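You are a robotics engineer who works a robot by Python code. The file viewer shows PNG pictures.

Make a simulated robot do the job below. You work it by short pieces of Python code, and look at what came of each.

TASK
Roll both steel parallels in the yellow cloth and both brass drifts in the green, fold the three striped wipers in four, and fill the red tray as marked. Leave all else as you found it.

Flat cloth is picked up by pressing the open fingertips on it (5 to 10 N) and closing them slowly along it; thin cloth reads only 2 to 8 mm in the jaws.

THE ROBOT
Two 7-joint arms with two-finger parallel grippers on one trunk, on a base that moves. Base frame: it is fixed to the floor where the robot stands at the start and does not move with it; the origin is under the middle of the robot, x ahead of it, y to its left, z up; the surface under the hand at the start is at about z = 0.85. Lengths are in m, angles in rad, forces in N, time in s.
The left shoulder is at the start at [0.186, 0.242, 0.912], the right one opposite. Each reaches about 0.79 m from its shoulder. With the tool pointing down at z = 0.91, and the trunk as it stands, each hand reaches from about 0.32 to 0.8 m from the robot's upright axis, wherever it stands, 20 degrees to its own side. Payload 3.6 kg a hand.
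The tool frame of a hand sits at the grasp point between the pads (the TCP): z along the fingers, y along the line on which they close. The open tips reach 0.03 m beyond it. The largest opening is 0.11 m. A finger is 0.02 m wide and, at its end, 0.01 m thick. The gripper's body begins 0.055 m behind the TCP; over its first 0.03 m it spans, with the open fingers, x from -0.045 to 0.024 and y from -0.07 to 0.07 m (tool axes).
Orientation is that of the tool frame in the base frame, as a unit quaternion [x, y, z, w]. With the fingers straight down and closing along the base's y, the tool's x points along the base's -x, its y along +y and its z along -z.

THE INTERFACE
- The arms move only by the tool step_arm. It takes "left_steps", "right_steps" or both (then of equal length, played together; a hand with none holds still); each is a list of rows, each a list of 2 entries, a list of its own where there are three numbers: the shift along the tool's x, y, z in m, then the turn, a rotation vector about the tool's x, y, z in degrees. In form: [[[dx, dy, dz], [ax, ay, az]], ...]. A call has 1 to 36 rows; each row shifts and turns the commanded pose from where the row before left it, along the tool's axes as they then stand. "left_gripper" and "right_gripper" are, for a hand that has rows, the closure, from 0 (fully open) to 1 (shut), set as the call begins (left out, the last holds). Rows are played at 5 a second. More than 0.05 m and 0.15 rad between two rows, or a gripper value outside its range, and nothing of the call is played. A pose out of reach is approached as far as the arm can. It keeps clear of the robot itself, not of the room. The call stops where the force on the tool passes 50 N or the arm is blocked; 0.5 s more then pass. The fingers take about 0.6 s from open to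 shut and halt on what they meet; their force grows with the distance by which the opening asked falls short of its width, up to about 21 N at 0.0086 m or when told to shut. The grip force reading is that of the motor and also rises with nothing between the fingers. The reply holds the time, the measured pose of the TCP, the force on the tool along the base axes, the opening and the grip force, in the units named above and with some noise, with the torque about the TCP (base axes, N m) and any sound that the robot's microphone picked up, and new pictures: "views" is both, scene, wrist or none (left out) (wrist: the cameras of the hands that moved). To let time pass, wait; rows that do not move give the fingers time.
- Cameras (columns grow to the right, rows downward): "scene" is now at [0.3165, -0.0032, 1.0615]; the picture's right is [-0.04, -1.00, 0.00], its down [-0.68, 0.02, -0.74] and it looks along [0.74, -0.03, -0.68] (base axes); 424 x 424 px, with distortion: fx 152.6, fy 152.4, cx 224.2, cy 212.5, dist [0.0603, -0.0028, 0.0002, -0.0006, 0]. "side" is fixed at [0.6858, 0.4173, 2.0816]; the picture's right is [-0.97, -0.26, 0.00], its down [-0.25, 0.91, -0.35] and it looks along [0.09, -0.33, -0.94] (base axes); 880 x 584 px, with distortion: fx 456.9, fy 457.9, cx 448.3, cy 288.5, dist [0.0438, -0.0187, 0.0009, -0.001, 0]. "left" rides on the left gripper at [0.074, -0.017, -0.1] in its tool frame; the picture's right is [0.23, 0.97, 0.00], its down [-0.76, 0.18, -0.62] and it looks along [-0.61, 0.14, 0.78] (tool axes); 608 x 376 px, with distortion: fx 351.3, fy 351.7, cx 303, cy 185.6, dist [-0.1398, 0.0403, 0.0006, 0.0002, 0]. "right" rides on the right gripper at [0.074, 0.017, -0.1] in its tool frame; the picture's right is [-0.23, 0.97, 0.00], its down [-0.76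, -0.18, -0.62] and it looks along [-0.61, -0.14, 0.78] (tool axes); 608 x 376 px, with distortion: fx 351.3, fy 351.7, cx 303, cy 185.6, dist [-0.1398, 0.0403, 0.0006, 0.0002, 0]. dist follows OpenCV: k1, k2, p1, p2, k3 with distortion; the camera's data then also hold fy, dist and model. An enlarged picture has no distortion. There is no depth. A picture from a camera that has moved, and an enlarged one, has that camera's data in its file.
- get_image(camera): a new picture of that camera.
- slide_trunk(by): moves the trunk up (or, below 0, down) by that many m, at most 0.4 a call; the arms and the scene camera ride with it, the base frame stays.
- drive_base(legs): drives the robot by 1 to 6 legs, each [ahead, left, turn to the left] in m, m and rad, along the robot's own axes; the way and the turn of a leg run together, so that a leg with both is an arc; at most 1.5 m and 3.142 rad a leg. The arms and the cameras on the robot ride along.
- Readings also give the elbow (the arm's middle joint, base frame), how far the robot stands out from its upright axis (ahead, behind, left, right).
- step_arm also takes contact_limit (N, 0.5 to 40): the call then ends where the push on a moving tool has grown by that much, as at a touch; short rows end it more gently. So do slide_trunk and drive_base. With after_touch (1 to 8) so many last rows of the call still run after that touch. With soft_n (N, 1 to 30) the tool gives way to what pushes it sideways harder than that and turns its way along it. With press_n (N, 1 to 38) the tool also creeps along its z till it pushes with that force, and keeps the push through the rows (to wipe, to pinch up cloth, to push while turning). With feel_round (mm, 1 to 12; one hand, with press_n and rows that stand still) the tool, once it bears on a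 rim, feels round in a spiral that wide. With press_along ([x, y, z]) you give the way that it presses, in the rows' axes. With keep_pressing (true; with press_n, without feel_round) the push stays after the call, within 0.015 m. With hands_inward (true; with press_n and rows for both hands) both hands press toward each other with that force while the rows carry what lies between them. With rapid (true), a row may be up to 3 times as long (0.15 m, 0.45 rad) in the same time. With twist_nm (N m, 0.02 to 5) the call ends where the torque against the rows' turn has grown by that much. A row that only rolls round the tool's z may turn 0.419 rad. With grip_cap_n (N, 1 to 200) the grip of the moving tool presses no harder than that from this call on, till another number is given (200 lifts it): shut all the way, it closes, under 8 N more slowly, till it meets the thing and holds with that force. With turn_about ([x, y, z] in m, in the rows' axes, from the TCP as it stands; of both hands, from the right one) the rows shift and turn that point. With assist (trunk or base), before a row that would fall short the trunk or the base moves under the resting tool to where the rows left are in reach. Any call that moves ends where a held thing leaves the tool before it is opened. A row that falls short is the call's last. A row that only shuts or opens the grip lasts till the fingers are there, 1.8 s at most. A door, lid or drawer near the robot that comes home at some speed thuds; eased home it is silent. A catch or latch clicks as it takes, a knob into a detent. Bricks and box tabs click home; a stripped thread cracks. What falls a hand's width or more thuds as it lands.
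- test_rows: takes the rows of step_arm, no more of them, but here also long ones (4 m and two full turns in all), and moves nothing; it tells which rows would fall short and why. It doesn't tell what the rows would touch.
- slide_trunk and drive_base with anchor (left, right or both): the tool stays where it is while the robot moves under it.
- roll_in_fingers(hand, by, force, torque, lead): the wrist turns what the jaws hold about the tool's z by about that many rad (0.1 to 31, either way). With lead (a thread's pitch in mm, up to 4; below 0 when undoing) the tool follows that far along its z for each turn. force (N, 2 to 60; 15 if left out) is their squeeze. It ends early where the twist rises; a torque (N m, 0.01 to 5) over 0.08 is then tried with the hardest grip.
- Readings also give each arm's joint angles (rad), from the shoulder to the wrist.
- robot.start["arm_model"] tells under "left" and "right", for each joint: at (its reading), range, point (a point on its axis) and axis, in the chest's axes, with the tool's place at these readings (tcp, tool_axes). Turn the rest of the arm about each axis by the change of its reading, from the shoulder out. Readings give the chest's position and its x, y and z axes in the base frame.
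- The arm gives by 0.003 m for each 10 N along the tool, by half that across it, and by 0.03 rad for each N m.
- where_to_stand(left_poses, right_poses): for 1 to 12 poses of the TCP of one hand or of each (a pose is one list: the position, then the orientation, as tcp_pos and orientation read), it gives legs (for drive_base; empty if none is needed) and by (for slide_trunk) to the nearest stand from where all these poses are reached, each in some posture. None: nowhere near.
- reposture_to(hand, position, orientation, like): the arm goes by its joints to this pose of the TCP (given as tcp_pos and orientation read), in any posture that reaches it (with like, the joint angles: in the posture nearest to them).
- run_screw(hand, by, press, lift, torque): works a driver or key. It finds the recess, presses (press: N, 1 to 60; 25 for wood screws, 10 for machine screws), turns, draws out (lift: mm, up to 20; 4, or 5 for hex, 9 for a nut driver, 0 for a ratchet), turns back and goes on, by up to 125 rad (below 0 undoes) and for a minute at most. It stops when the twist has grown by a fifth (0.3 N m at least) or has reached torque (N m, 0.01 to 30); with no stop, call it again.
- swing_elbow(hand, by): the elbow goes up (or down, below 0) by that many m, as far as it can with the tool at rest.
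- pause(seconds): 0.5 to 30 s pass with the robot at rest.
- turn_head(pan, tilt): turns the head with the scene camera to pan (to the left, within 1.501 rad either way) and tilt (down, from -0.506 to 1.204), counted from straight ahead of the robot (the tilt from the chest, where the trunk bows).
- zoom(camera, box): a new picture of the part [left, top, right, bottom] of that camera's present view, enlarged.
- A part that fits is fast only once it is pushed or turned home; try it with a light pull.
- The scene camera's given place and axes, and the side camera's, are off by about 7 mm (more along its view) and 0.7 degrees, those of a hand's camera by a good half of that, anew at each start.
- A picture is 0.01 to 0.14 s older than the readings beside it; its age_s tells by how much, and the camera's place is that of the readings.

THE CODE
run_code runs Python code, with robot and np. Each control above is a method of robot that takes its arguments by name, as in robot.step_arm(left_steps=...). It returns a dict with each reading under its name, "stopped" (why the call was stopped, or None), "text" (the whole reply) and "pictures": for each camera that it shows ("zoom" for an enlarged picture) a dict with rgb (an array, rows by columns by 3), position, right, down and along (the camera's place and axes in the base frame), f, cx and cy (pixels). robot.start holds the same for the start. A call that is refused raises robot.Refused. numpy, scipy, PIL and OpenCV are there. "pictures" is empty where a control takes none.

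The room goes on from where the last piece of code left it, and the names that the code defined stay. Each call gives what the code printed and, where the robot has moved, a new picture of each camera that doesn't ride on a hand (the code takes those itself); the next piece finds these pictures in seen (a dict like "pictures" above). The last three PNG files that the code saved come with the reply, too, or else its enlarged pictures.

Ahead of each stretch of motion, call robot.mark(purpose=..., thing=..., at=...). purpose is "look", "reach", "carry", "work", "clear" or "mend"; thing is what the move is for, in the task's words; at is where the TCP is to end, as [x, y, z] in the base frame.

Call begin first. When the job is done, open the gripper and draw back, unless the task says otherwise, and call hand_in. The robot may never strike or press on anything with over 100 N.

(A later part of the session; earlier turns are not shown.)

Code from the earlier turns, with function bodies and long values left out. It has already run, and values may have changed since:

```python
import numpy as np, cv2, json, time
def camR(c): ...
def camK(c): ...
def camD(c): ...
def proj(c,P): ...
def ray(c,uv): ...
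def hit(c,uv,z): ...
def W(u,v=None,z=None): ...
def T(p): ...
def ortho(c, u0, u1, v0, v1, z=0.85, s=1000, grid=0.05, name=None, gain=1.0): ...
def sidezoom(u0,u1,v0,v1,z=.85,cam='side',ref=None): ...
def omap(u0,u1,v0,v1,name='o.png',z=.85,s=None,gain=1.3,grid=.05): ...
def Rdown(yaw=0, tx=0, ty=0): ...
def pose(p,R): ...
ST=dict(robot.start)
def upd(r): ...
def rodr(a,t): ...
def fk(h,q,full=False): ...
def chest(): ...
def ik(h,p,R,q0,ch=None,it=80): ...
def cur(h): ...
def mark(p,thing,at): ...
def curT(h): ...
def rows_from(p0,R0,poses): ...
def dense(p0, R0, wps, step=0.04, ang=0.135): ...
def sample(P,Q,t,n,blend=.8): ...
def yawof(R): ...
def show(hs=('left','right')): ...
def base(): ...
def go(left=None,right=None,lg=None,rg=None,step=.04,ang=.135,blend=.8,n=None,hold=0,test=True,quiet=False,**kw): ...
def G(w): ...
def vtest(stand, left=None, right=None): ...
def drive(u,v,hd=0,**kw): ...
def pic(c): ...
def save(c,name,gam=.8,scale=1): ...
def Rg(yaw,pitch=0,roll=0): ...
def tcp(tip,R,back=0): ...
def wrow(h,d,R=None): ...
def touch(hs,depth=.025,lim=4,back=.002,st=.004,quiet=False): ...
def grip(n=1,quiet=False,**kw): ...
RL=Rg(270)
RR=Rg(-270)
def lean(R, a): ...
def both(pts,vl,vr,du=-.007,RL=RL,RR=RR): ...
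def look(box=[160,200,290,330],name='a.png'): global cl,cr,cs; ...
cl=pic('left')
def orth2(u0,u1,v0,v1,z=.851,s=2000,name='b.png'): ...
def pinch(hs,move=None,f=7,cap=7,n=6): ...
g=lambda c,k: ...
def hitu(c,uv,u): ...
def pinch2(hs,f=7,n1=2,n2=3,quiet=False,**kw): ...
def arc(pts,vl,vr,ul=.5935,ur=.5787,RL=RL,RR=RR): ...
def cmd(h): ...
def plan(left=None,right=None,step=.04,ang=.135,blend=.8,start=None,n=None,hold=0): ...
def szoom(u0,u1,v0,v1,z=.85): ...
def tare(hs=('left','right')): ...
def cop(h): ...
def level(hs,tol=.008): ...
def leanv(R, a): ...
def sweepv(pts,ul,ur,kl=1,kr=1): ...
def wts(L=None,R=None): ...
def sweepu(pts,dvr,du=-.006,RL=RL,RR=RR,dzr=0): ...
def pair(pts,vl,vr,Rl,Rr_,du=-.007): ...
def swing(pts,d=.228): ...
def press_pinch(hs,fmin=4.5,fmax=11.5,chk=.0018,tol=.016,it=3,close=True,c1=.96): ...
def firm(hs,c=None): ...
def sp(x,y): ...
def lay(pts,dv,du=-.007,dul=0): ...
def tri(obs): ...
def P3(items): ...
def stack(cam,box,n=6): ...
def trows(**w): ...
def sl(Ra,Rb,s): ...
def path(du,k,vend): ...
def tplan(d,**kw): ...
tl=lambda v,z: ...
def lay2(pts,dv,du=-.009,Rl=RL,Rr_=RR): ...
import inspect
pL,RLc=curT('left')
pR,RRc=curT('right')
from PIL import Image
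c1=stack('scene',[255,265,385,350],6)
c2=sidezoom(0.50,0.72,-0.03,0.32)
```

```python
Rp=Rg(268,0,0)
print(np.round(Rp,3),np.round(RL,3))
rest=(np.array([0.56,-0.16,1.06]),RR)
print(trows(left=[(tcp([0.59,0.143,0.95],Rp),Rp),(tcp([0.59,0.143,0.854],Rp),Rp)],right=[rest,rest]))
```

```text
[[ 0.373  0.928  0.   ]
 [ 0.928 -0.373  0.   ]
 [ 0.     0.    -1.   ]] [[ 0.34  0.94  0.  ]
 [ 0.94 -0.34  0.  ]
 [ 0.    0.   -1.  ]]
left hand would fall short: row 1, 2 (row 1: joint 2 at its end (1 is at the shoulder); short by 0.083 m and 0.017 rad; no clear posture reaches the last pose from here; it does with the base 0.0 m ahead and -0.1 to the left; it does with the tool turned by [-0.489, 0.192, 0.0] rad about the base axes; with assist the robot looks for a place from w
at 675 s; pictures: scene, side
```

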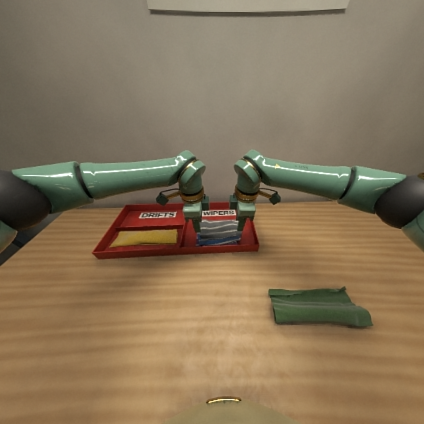

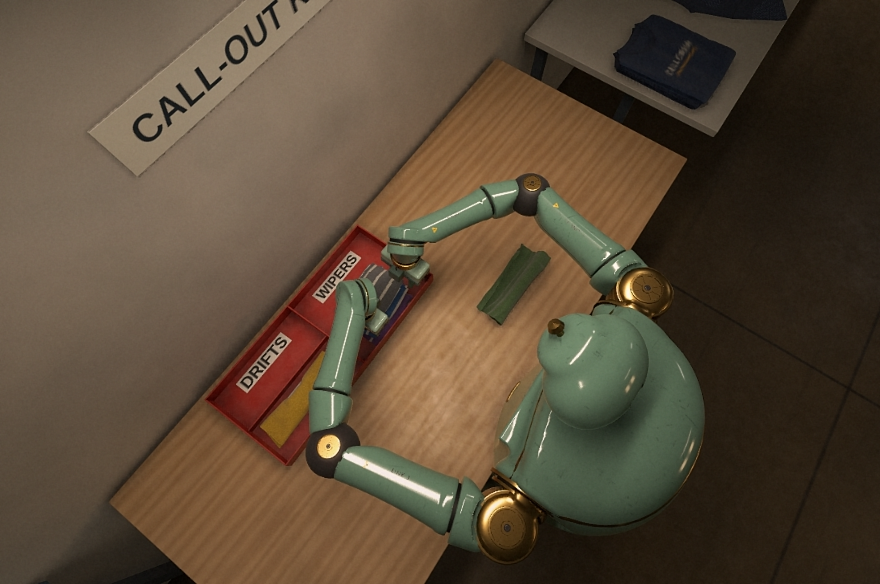

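```python
import re
for sv in (0.31,0.29,0.27,0.25):
    rest=(np.array([0.58,sv-0.50,1.04]),RR)
    t=vtest((0.298,sv,0),left=[(tcp([0.59,0.143,0.97],Rp),Rp),(tcp([0.59,0.143,0.852],Rp),Rp)],right=[rest,rest])
    print(sv,t[:260]);print()
for sv in (0.28,0.40,0.47):
  for a in (18,22,26,30,34):
    R=lean(RL,a);rest=(np.array([0.58,sv-0.50,1.04]),RR)
    t=vtest((0.30,sv,0),left=[(tcp([0.90,0.72,0.99],R),R),(tcp([1.02,0.72,0.93],R),R),(tcp([1.025,0.72,0.865],R),R)],right=[rest]*3)
    print(sv,a,t[:150])
```

```text
0.31 every row is in reach

0.29 every row is in reach

0.27 every row is in reach

0.25 every row is in reach

0.28 18 left hand would fall short: row 2, 3 (row 2: the arm is stretched; short by 0.029 m and 0.0 rad; the last pose is in reach with the trunk moved by -0.
0.28 22 left hand would fall short: row 2, 3 (row 2: the arm is stretched; short by 0.015 m and 0.0 rad; the last pose is in reach with the trunk moved by -0.
0.28 26 left hand would fall short: row 3 (row 3: the arm is stretched; short by 0.065 m and 0.0 rad; the last pose is in reach with the trunk moved by -0.15 
0.28 30 left hand would fall short: row 3 (row 3: the arm is stretched; short by 0.021 m and 0.0 rad; the last pose is in reach with the trunk moved by -0.15 
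0.28 34 every row is in reach
0.4 18 left hand would fall short: row 3 (row 3: the arm is stretched; short by 0.053 m and 0.0 rad; the last pose is in reach with the trunk moved by -0.15 
0.4 22 left hand would fall short: row 3 (row 3: the arm is stretched; short by 0.007 m and 0.0 rad; the last pose is in reach with the trunk moved by -0.1 m
0.4 26 every row is in reach
0.4 30 every row is in reach
0.4 34 every row is in reach
0.47 18 left hand would fall short: row 3 (row 3: the arm is stretched; short by 0.033 m and 0.0 rad; the last pose is in reach with the trunk moved by -0.15 
0.47 22 every row is in reach
0.47 26 every row is in reach
0.47 30 every row is in reach
0.47 34 every row is in reach
at 675 s; pictures: scene, side
```

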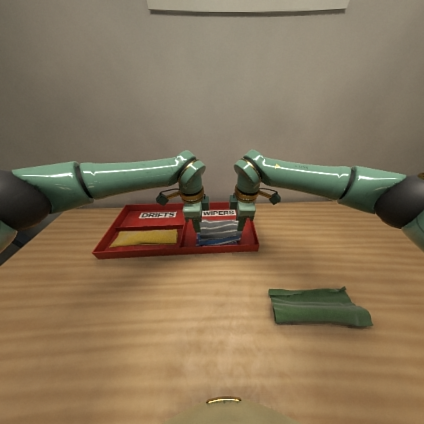

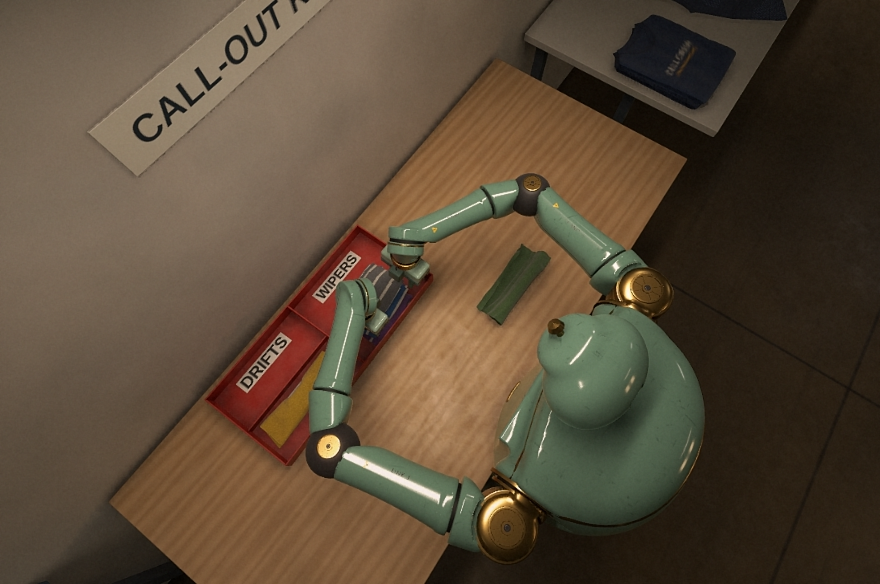

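```python
mark('reach','green roll with the brass drifts',[0.59,0.143,0.96])
drive(0.297,0.29,0)
base()
rest=(np.array([0.60,-0.14,1.03]),RR)
go(left=[(tcp([0.62,0.19,0.97],Rp),Rp),(tcp([0.592,0.143,0.935],Rp),Rp)],right=[(np.array([0.73,0.02,1.02]),RR),rest],lg=G(0.08),blend=0.8)
c=pic('left'); save(c,'l.png',scale=2)
```

```text
base [0.3039 0.2874] 0.2 None
t 680.2 rows 11 {"left joints allow a turn about the tool's z of": [5.934, -0.524], "right joints allow a turn about the tool's z of": [1.571, -4.538]}
left uvz [0.5905 0.142  0.9647] yaw -91.9 z [ 0. -0. -1.] F [ 0.4 -0.6 -0.5] open 0.0799 gf 0.1 q [ 1.54 -0.25 -1.68  1.63 -2.29  1.82  2.85]
right uvz [ 0.5994 -0.1406  1.0303] yaw 90.1 z [-0.  0. -1.] F [-0.6 -0.5  0.2] open 0.0362 gf 0.2 q [ 1.69  1.74 -1.58  2.29 -2.19  1.91  1.51]
at 680 s; pictures: scene, side, l.png
```

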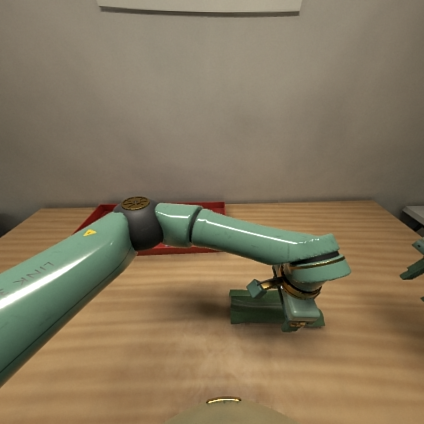

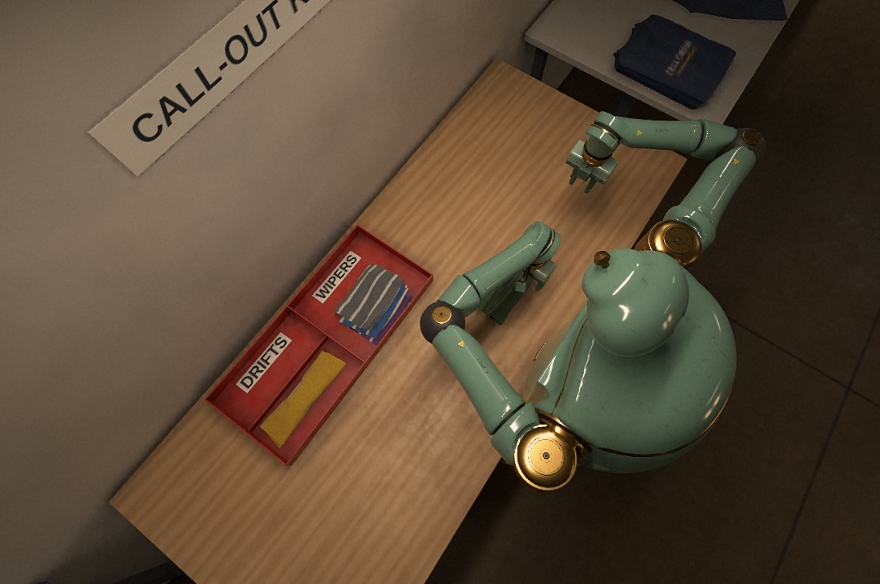

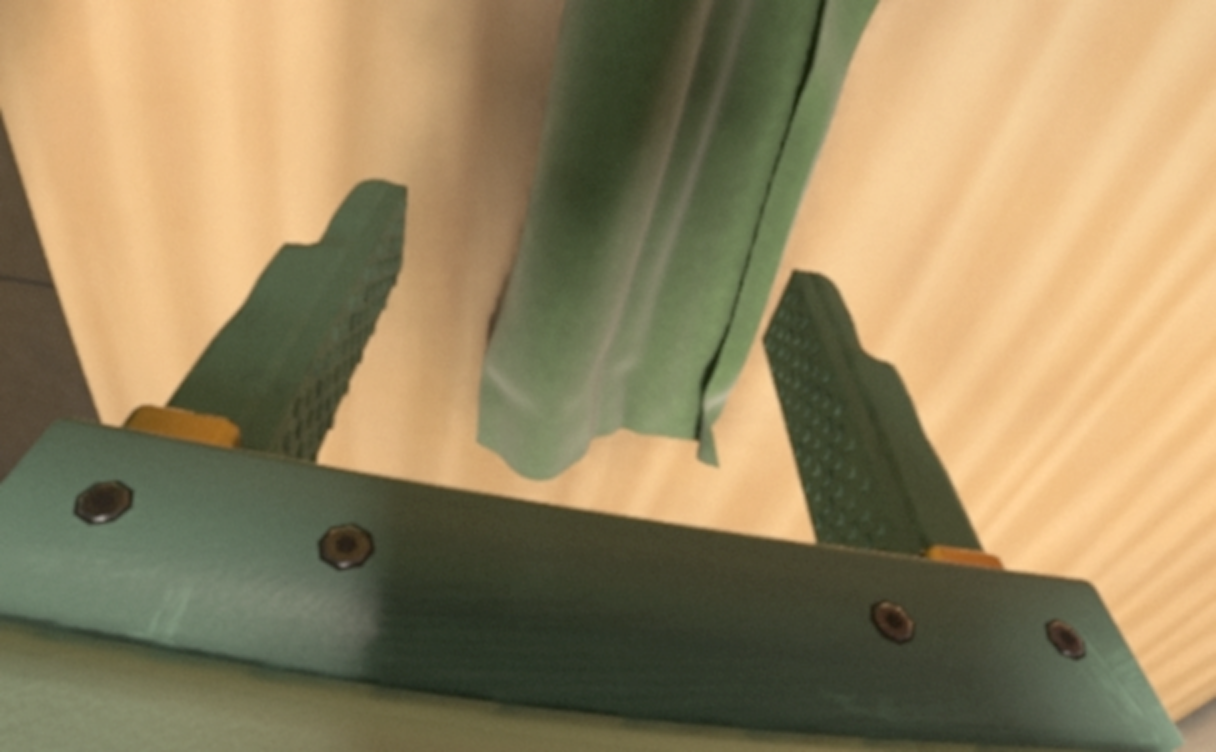

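```python
o=ortho(c,0.50,0.72,-0.03,0.32,z=0.888,s=2500,grid=0.02,name='g2.png',gain=1.2)
o=ortho(c,0.50,0.72,-0.03,0.32,z=0.862,s=2500,grid=0.02,name='g3.png',gain=1.2)
print(T(c['position']))
```

```text
[0.5759 0.2179 1.0653]
at 680 s; pictures: g2.png, g3.png
```

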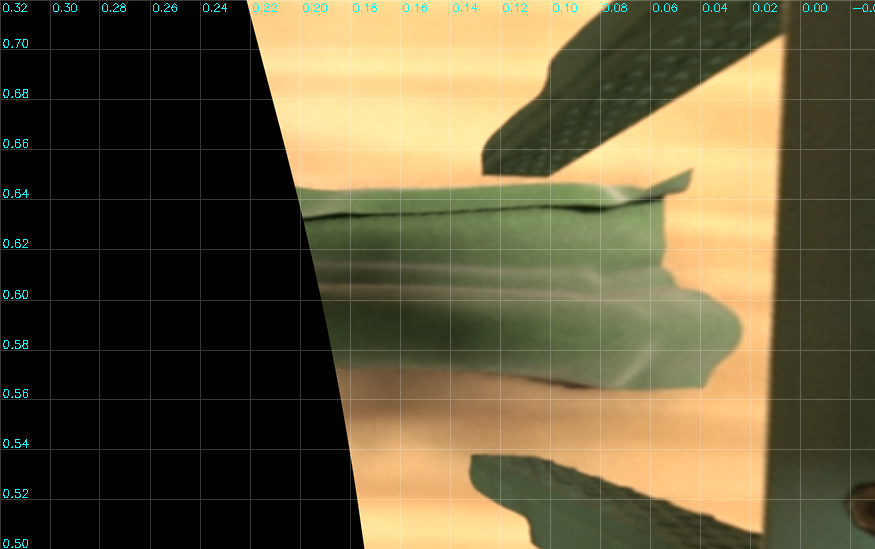

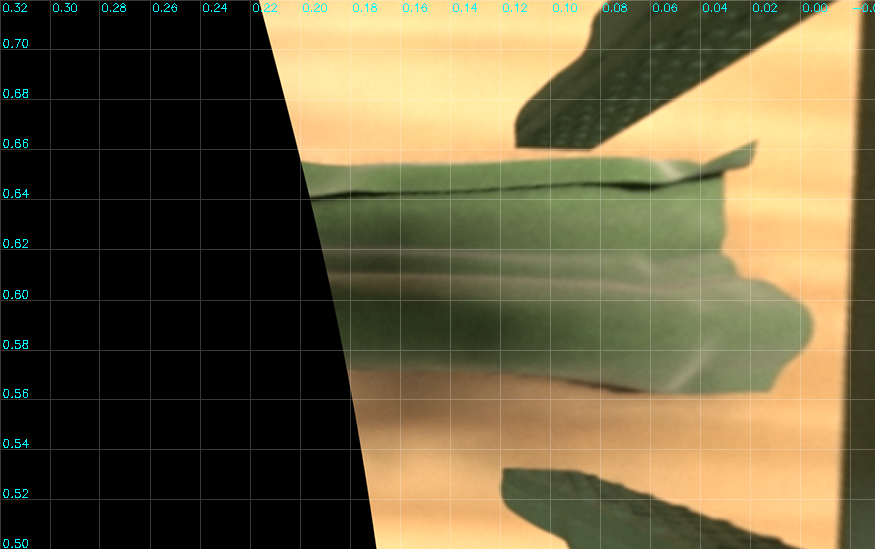

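```python
mark('reach','green roll with the brass drifts',[0.591,0.143,0.885])
go(left=[(np.array([0.5915,0.143,0.894]),Rp)],lg=G(0.07),step=0.025,hold=1)
touch(['left'],depth=.018,lim=3,back=.002,st=.003)
c=pic('left'); save(c,'l.png',scale=2)
```

```text
t 681.5 rows 4 {"left joints allow a turn about the tool's z of": [6.109, -0.349]}
left uvz [0.5922 0.1438 0.8941] yaw -91.9 z [ 0.  0. -1.] F [ 0.6 -0.2 -0.5] open 0.07 gf 0.0 q [ 1.4  -0.25 -1.79  1.55 -2.37  1.71  2.86]
touch: None {'a touch in row 6; it went on from row 7': ''}
left uvz [0.593  0.1436 0.883 ] yaw -91.9 z [ 0.  0. -1.] F [ 0.4 -0.4 -0.7] open 0.07 gf 0.1 q [ 1.38 -0.25 -1.8   1.53 -2.38  1.69  2.86]
at 684 s; pictures: scene, side, l.png
```

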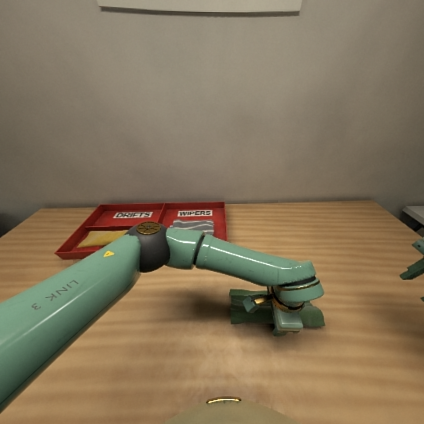

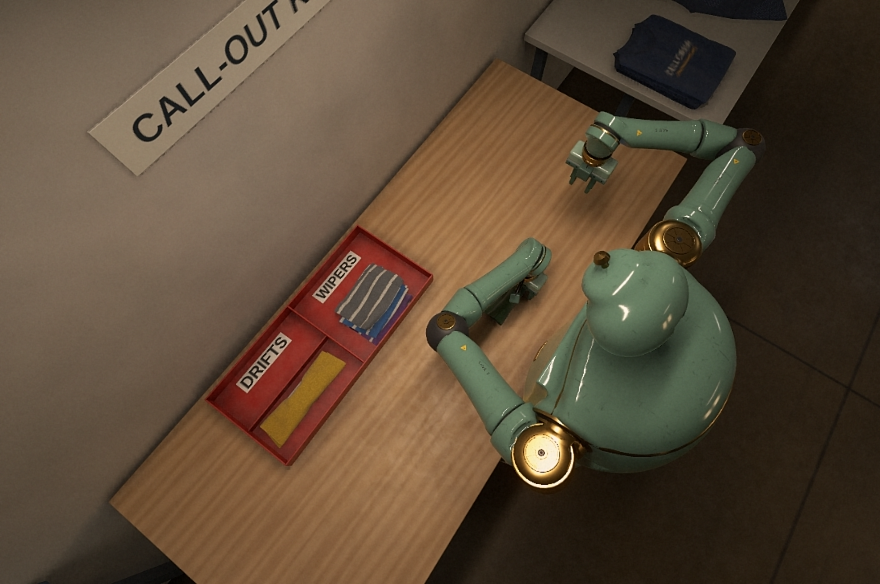

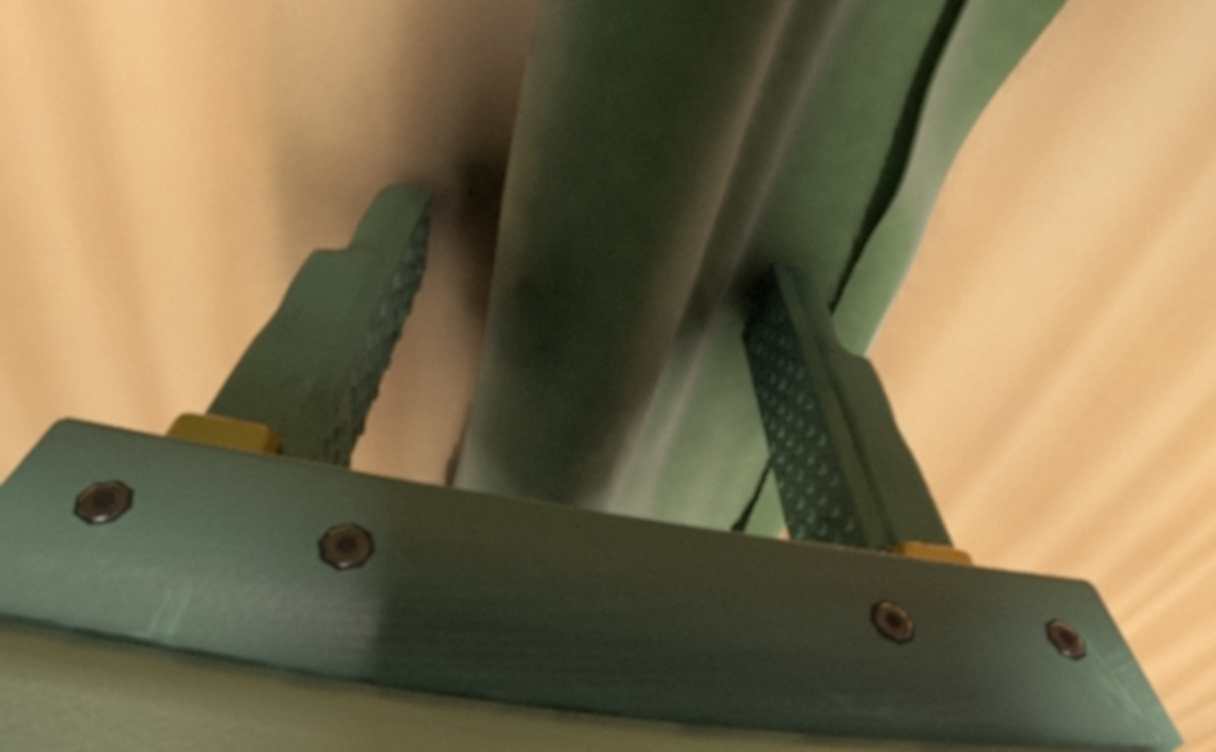

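```python
mark('reach','green roll with the brass drifts',[0.593,0.143,0.883])
grip(2,left=1.0,grip_cap_n=200)
c=pic('left'); save(c,'l.png',scale=2)
print(ST['left force'] if 'left force' in ST else [k for k in ST.keys()])
```

```text
left uvz [0.5929 0.1437 0.8826] yaw -92.0 z [-0. -0. -1.] F [-0.2 -0.2  0.5] open 0.0234 gf 20.4 q [ 1.38 -0.25 -1.8   1.52 -2.37  1.69  2.86]
['stopped', 'text', 't', 'left_tcp_pos', 'left_orientation', 'left_force', 'left_torque', 'left_opening', 'left_finger_force', 'left_joint angles', 'left_elbow', 'right_tcp_pos', 'right_orientation', 'right_force', 'right_torque', 'right_opening', 'right_finger_force', 'right_joint angles', 'right_elbow', 'trunk travel left (down, up)', 'robot x, y, heading', 'stands out', 'chest position', 'chest axes', 'head pan, tilt', 'pictures', 'arm_model', "left joints allow a turn about the tool's z of", 'a touch in row 5; it went on from row 8', 'left_mean force', 'right_mean force', 'stopped in row 6 (left hand)', "right joints allow a turn about the tool's z of", 'stopped in row 3 (left hand)', 'stopped in row 5 (right hand)', 'stopped in row 5 (left hand)', 'stopped in row 4 (left hand)', 'stopped in row 11 (right hand)', 'stopped in row 4 (right hand)', 'stopped in row 3 (right hand)', 'right hand out of reach, approached as far as the arm can', 'a touch in row 6; it went on from row 7']
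at 686 s; pictures: scene, side, l.png
```

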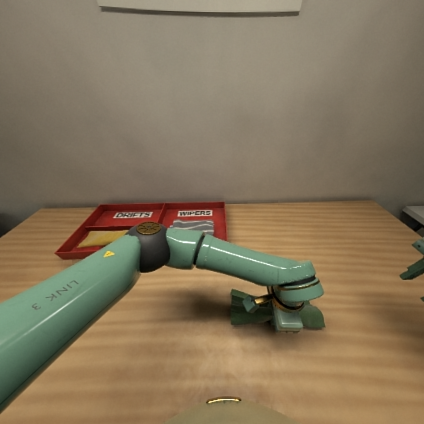

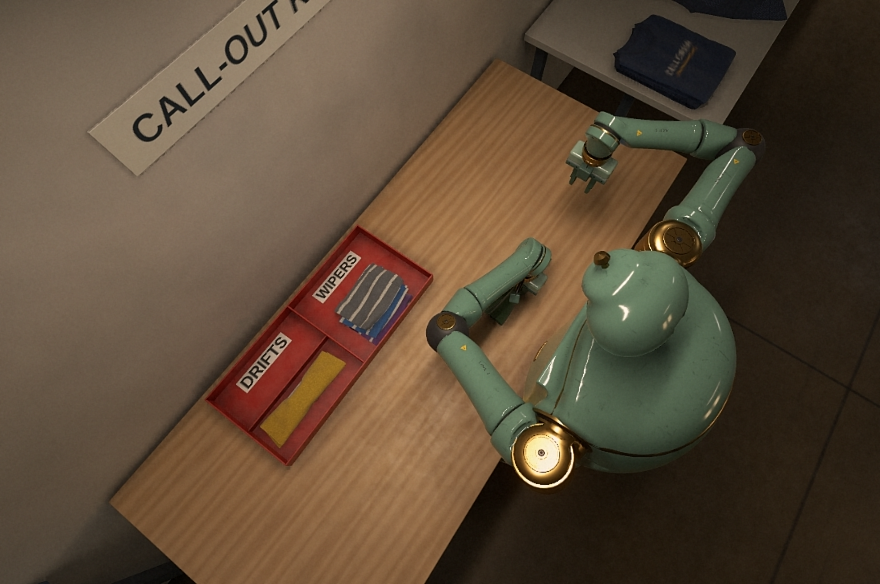

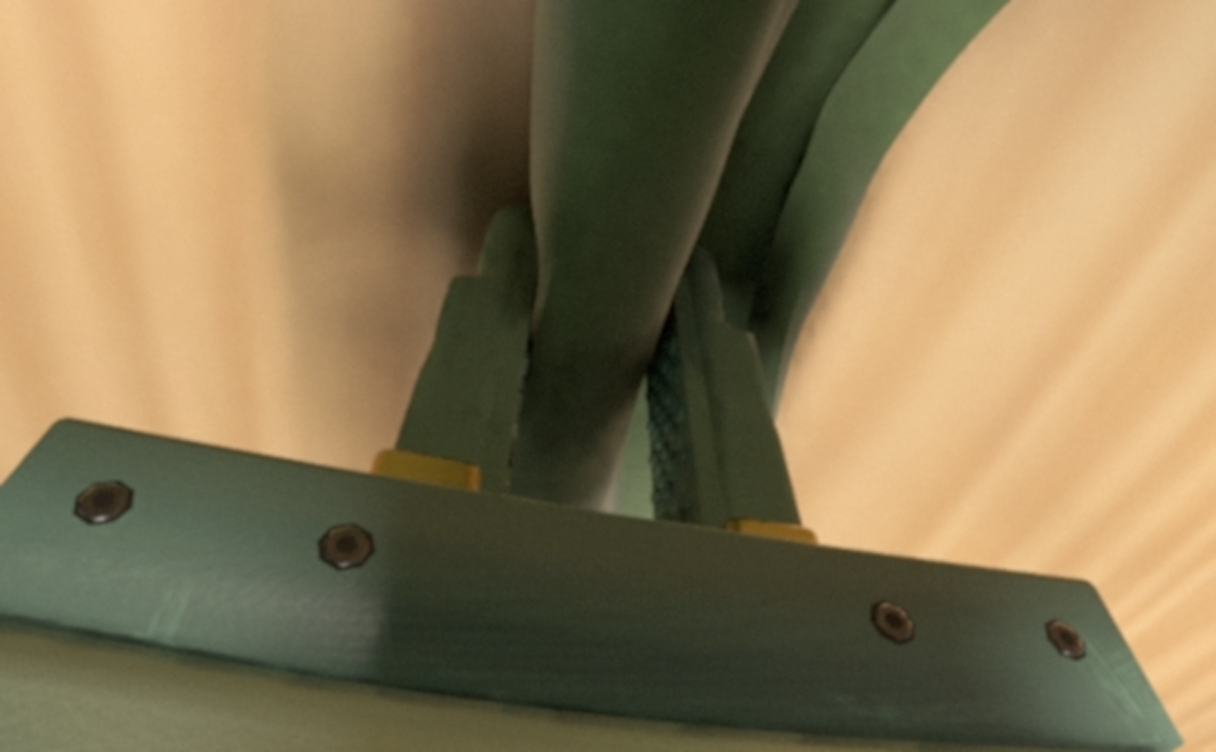

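```python
F0=np.array(ST['left_force']);M0=np.array(ST['left_torque'])
mark('carry','green roll with the brass drifts',[0.62,0.18,0.97])
go(left=[(np.array([0.593,0.1437,0.90]),Rp,0.01),(np.array([0.596,0.148,0.945]),Rp,0.02)],hold=1)
print(T(np.array(ST['left_force'])-F0),T(np.array(ST['left_torque'])-M0))
look([225,250,345,370])
```

```text
t 686.9 rows 6 {"left joints allow a turn about the tool's z of": [5.934, -0.524]}
left uvz [0.596  0.1487 0.9452] yaw -92.0 z [-0. -0. -1.] F [ 0.5 -0.3 -8. ] open 0.0233 gf 20.7 q [ 1.51 -0.23 -1.71  1.63 -2.31  1.79  2.85]
[ 0.7003 -0.1719 -8.5   ] [-0.0316 -0.0008  0.    ]
at 687 s; pictures: scene, side, a.png
```

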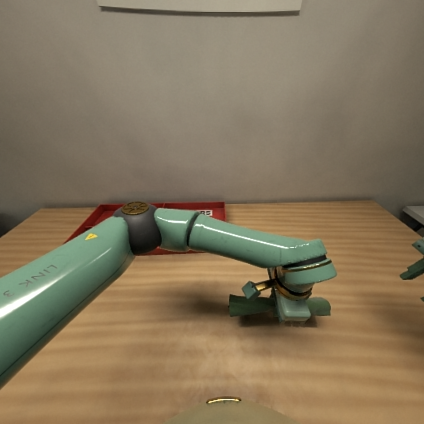

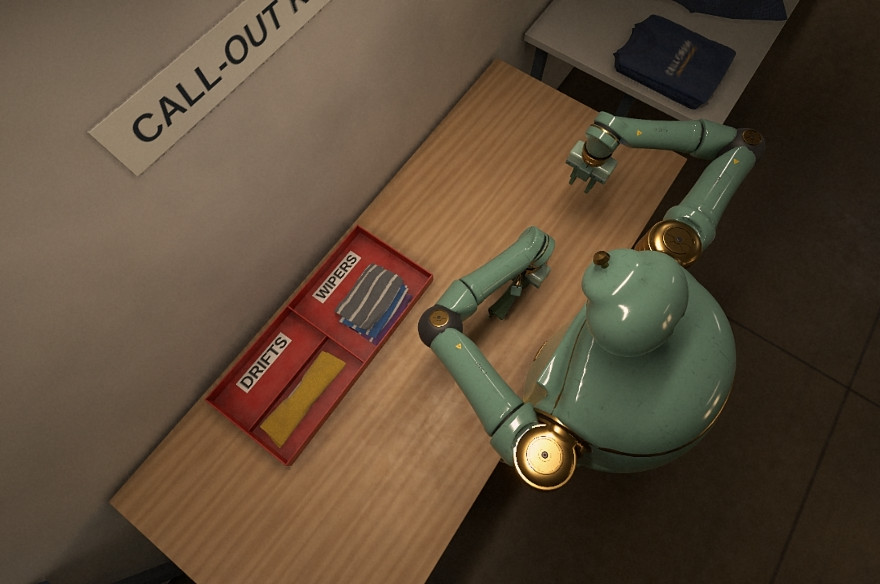

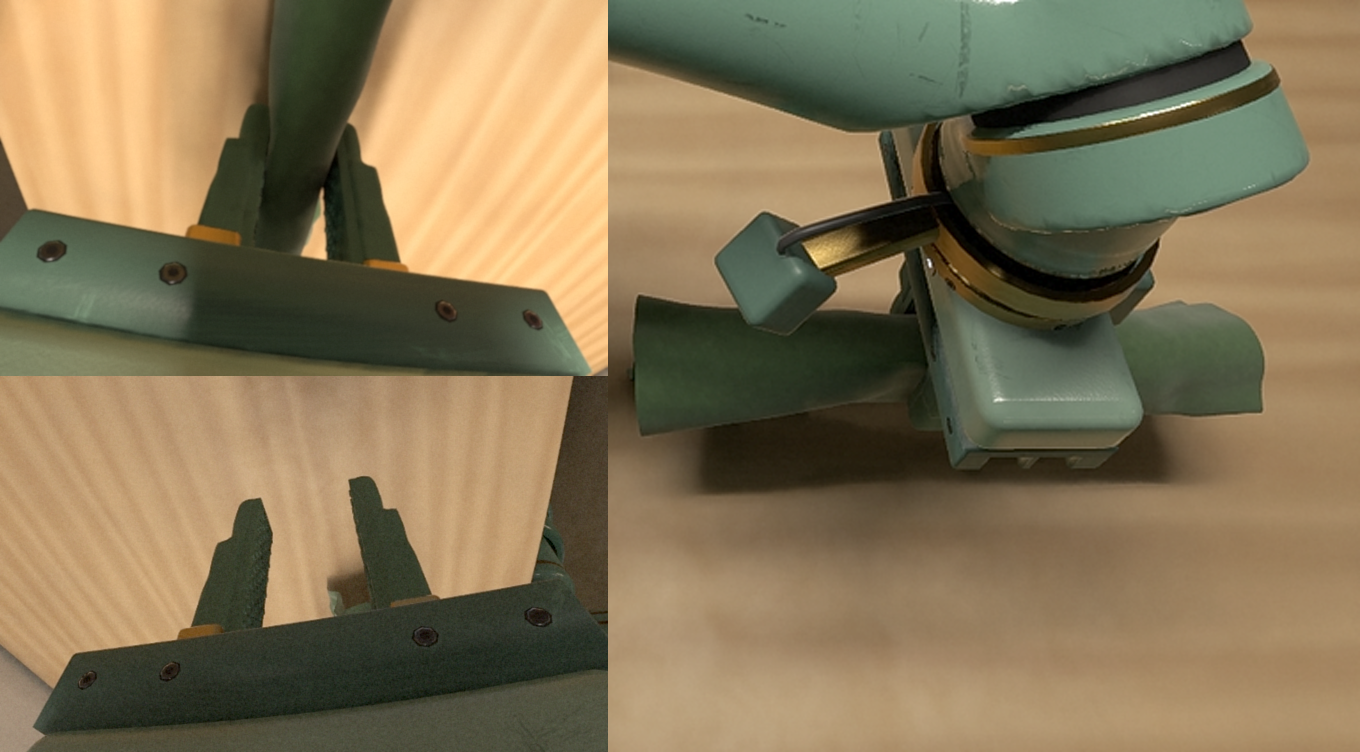

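```python
mark('carry','green roll with the brass drifts',[0.78,0.715,0.985])
drive(0.301,0.47,0)
base();show(['left'])
R1=lean(RL,6)
go(left=[(np.array([0.68,0.50,0.98]),RL),(tcp([0.79,0.718,0.965],R1),R1)],step=0.035,hold=1)
look([150,200,290,340])
```

```text
base [0.3008 0.4657] 0.2 None
left uvz [0.5937 0.3317 0.9451] yaw -91.9 z [-0. -0. -1.] F [ 0.9  0.  -7.6] open 0.0233 gf 21.1 q [ 1.51 -0.23 -1.71  1.62 -2.31  1.79  2.85]
t 696.6 rows 14 {"left joints allow a turn about the tool's z of": [5.236, -1.396]}
left uvz [0.7874 0.7179 0.9926] yaw -90.1 z [ 0.11  0.   -0.99] F [ 0.4 -0.6 -7.5] open 0.0233 gf 20.5 q [ 1.72  0.88 -1.74  1.84 -2.17  1.63  2.05]
at 697 s; pictures: scene, side, a.png
```

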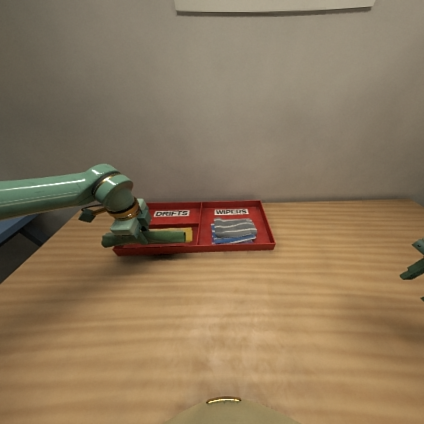

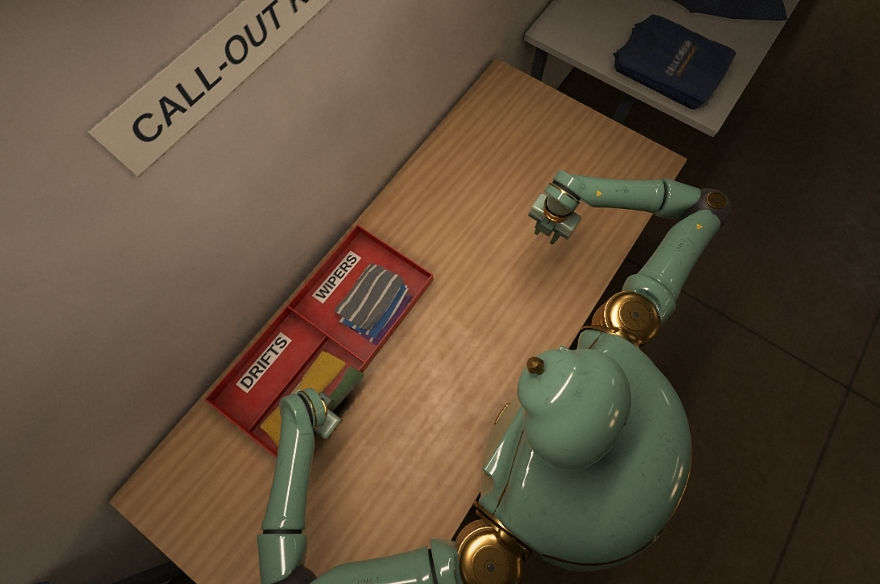

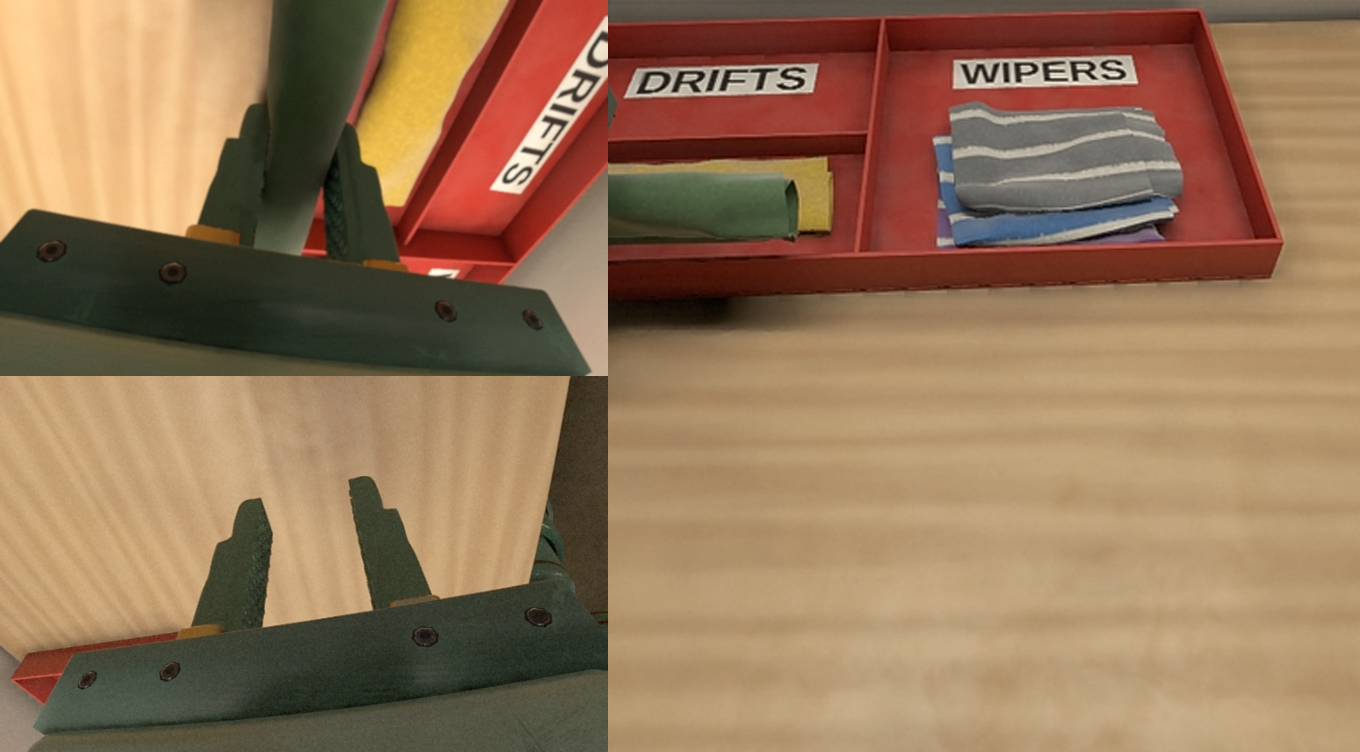

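```python
c1=stack('scene',[95,185,205,295],6)
save(c1,'g1.png',scale=2,gam=0.7)
c2=sidezoom(0.72,1.10,0.53,0.90)
o=ortho(c2,0.72,1.10,0.53,0.90,z=0.885,s=2200,grid=0.02,name='g2.png',gain=1.6)
o=ortho(cl,0.72,1.10,0.53,0.90,z=0.885,s=2200,grid=0.02,name='g3.png',gain=1.1)
print(T(c1['position']))
```

```text
[0.4504 0.4673 1.3793]
at 698 s; pictures: g1.png, g2.png, g3.png
```

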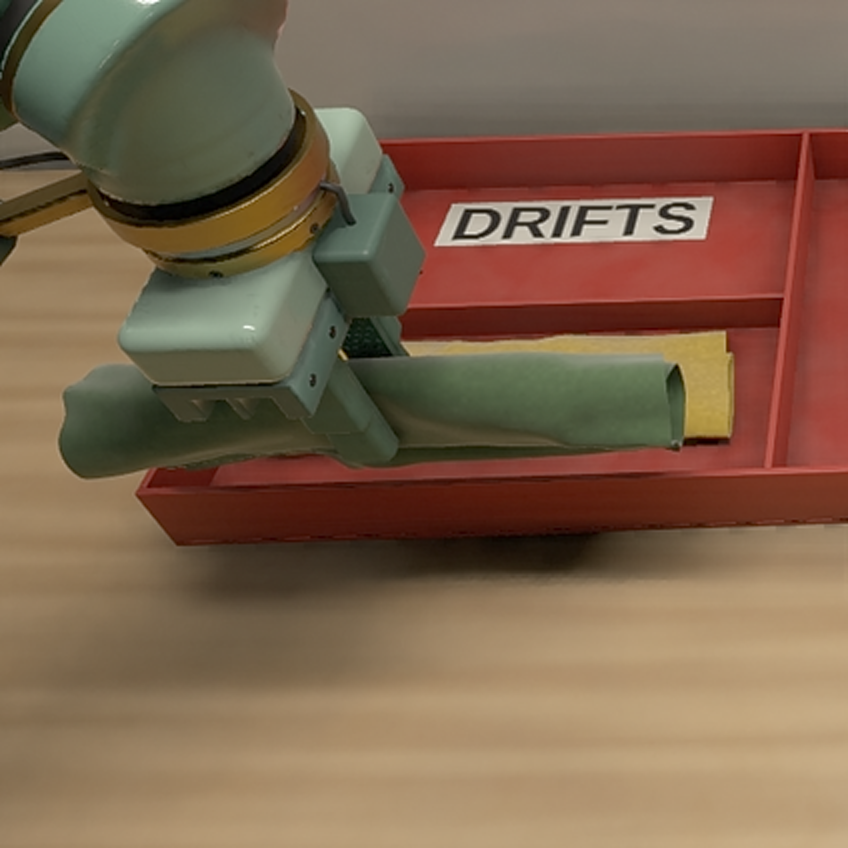

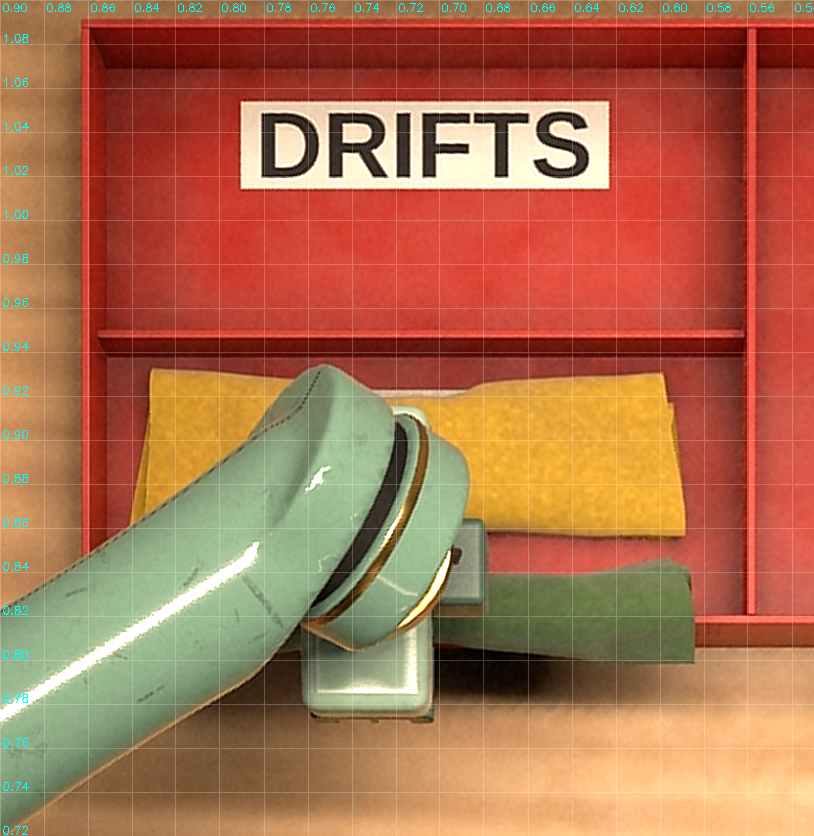

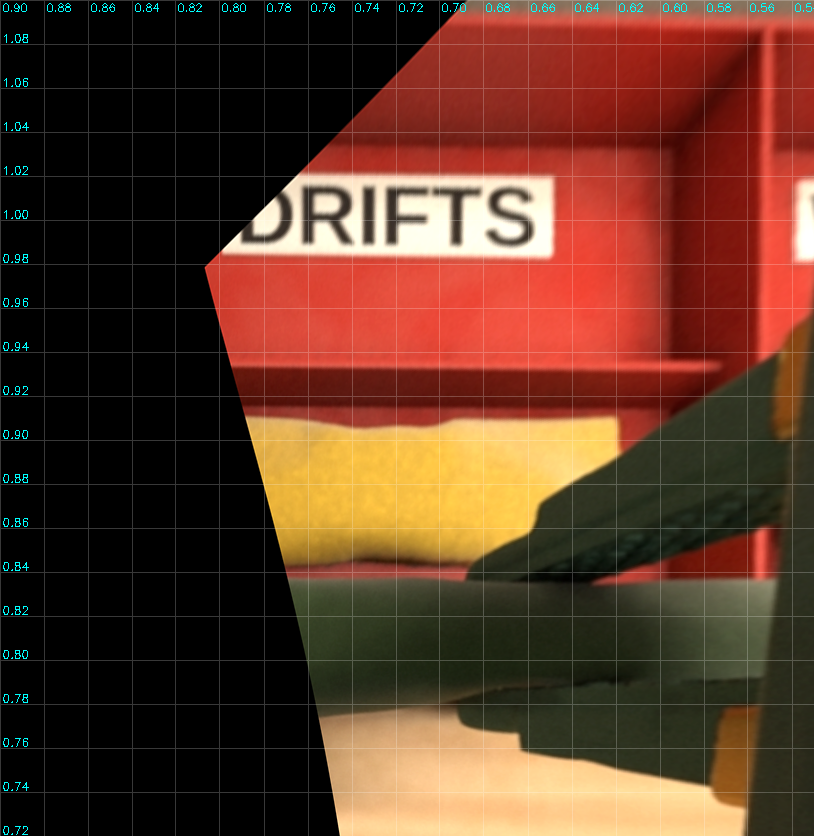

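```python
for nm,px,u in (('tail',[480,462],0.794),('tailL',[200,468],0.794),('tailR',[680,448],0.794),('neartip',[390,460],0.770),('Lend top',[80,378],0.785),('Lend',[60,440],0.765),('Rend top',[672,362],0.785),('Rend',[668,440],0.765),('Rend far',[684,400],0.80)):
    print(nm,np.round(hitu(c1,[[px[0]/2,px[1]/2]],u),4))
print('tray',np.round([T(p) for p in hit(c1,[[138/2,490/2],[770/2,468/2],[806/2,132/2]],0.89)],4) if False else hit(c1,[[138/2,490/2],[770/2,468/2],[806/2,132/2]],0.89))
print('div',hit(c1,[[600/2,301/2]],0.88))
```

```text
tail [[0.794  0.6926 0.9129]]
tailL [[0.794  0.8221 0.9142]]
tailR [[0.794  0.5976 0.9195]]
neartip [[0.77   0.7149 0.9487]]
Lend top [[0.785  0.8342 0.991 ]]
Lend [[0.765  0.8399 0.9754]]
Rend top [[0.785  0.5874 0.9915]]
Rend [[0.765  0.5907 0.9641]]
Rend far [[0.8    0.592  0.9475]]
tray [[1.0465 0.541  0.89  ]
 [0.9451 0.2532 0.89  ]
 [1.1953 0.1649 0.89  ]]
div [[1.1013 0.3144 0.88  ]]
at 698 s; pictures: none, as the robot has not moved
```

```python
V=0.717
def tp(u,z,a,st=None):
    R=lean(RL,a); return (tcp([u,V,z],R),R) if st is None else (tcp([u,V,z],R),R,st)
path=[tp(0.90,0.958,14),tp(0.945,0.935,19),tp(0.968,0.905,22,0.018),tp(1.0,0.886,22,0.015),tp(1.02,0.878,22,0.012)]
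print(trows(left=[p[:2] for p in path]+[tp(1.02,0.860,22)]))
mark('carry','green roll with the brass drifts',tp(1.02,0.868,22)[0])
go(left=path,step=0.03,hold=1)
look([130,185,230,285])
```

```text
every row is in reach
t 700.9 rows 13 {"left joints allow a turn about the tool's z of": [4.538, -1.396]}
left uvz [1.0081 0.7167 0.905 ] yaw -90.0 z [ 0.37  0.   -0.93] F [ 0.2  0.2 -7.9] open 0.0233 gf 20.8 q [ 1.45  0.25 -1.56  0.51 -2.08  1.14  1.57]
at 701 s; pictures: scene, side, a.png
```

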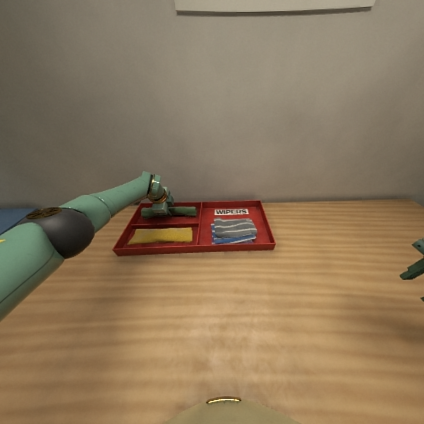

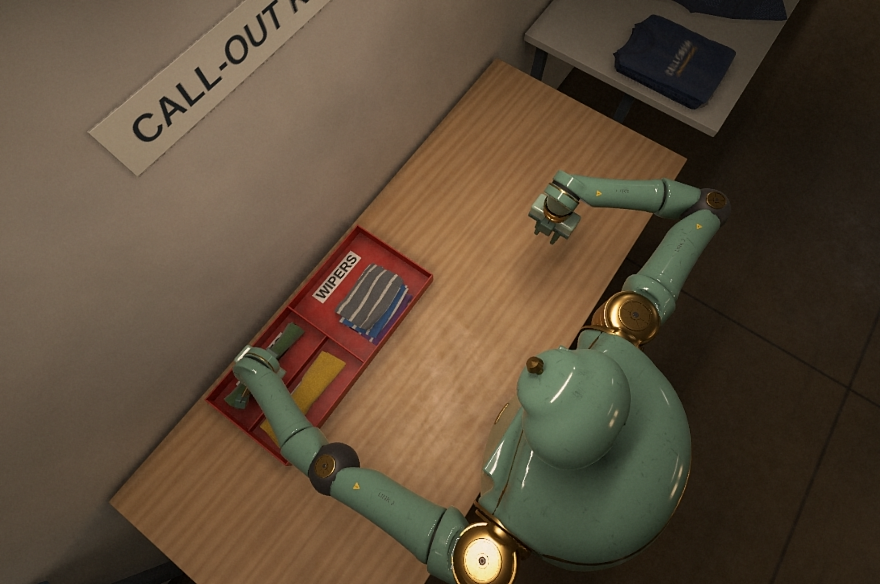

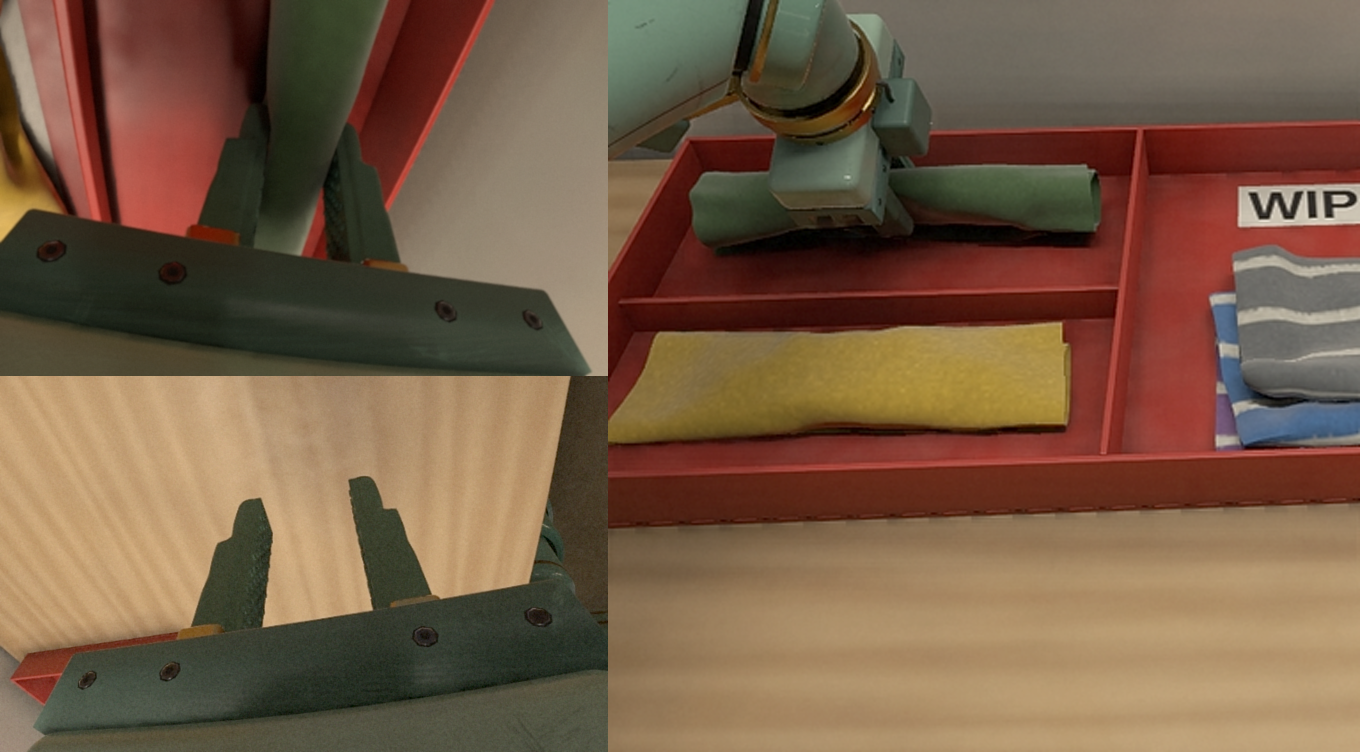

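```python
touch(['left'],depth=.018,lim=4,back=0,st=.003)
look([130,185,230,285])
print(curT('left')[0], T(cmd('left')[0]))
```

```text
touch: stopped in row 6 (left hand): the force on the tool changed by as much as was asked; the commanded pose now lies on the row's line, as far along as the tool got {'stopped in row 6 (left hand)': "the force on the tool changed by as much as was asked; the commanded pose now lies on the row's line, as far along as the tool got"}
left uvz [1.0075 0.7158 0.8923] yaw -90.0 z [ 0.37  0.   -0.93] F [ 0.5  0.1 -4.7] open 0.0233 gf 20.3 q [ 1.42  0.22 -1.55  0.44 -2.06  1.12  1.54]
[1.0075 0.7158 0.8923] [1.0075 0.7158 0.8937]
at 703 s; pictures: scene, side, a.png
```

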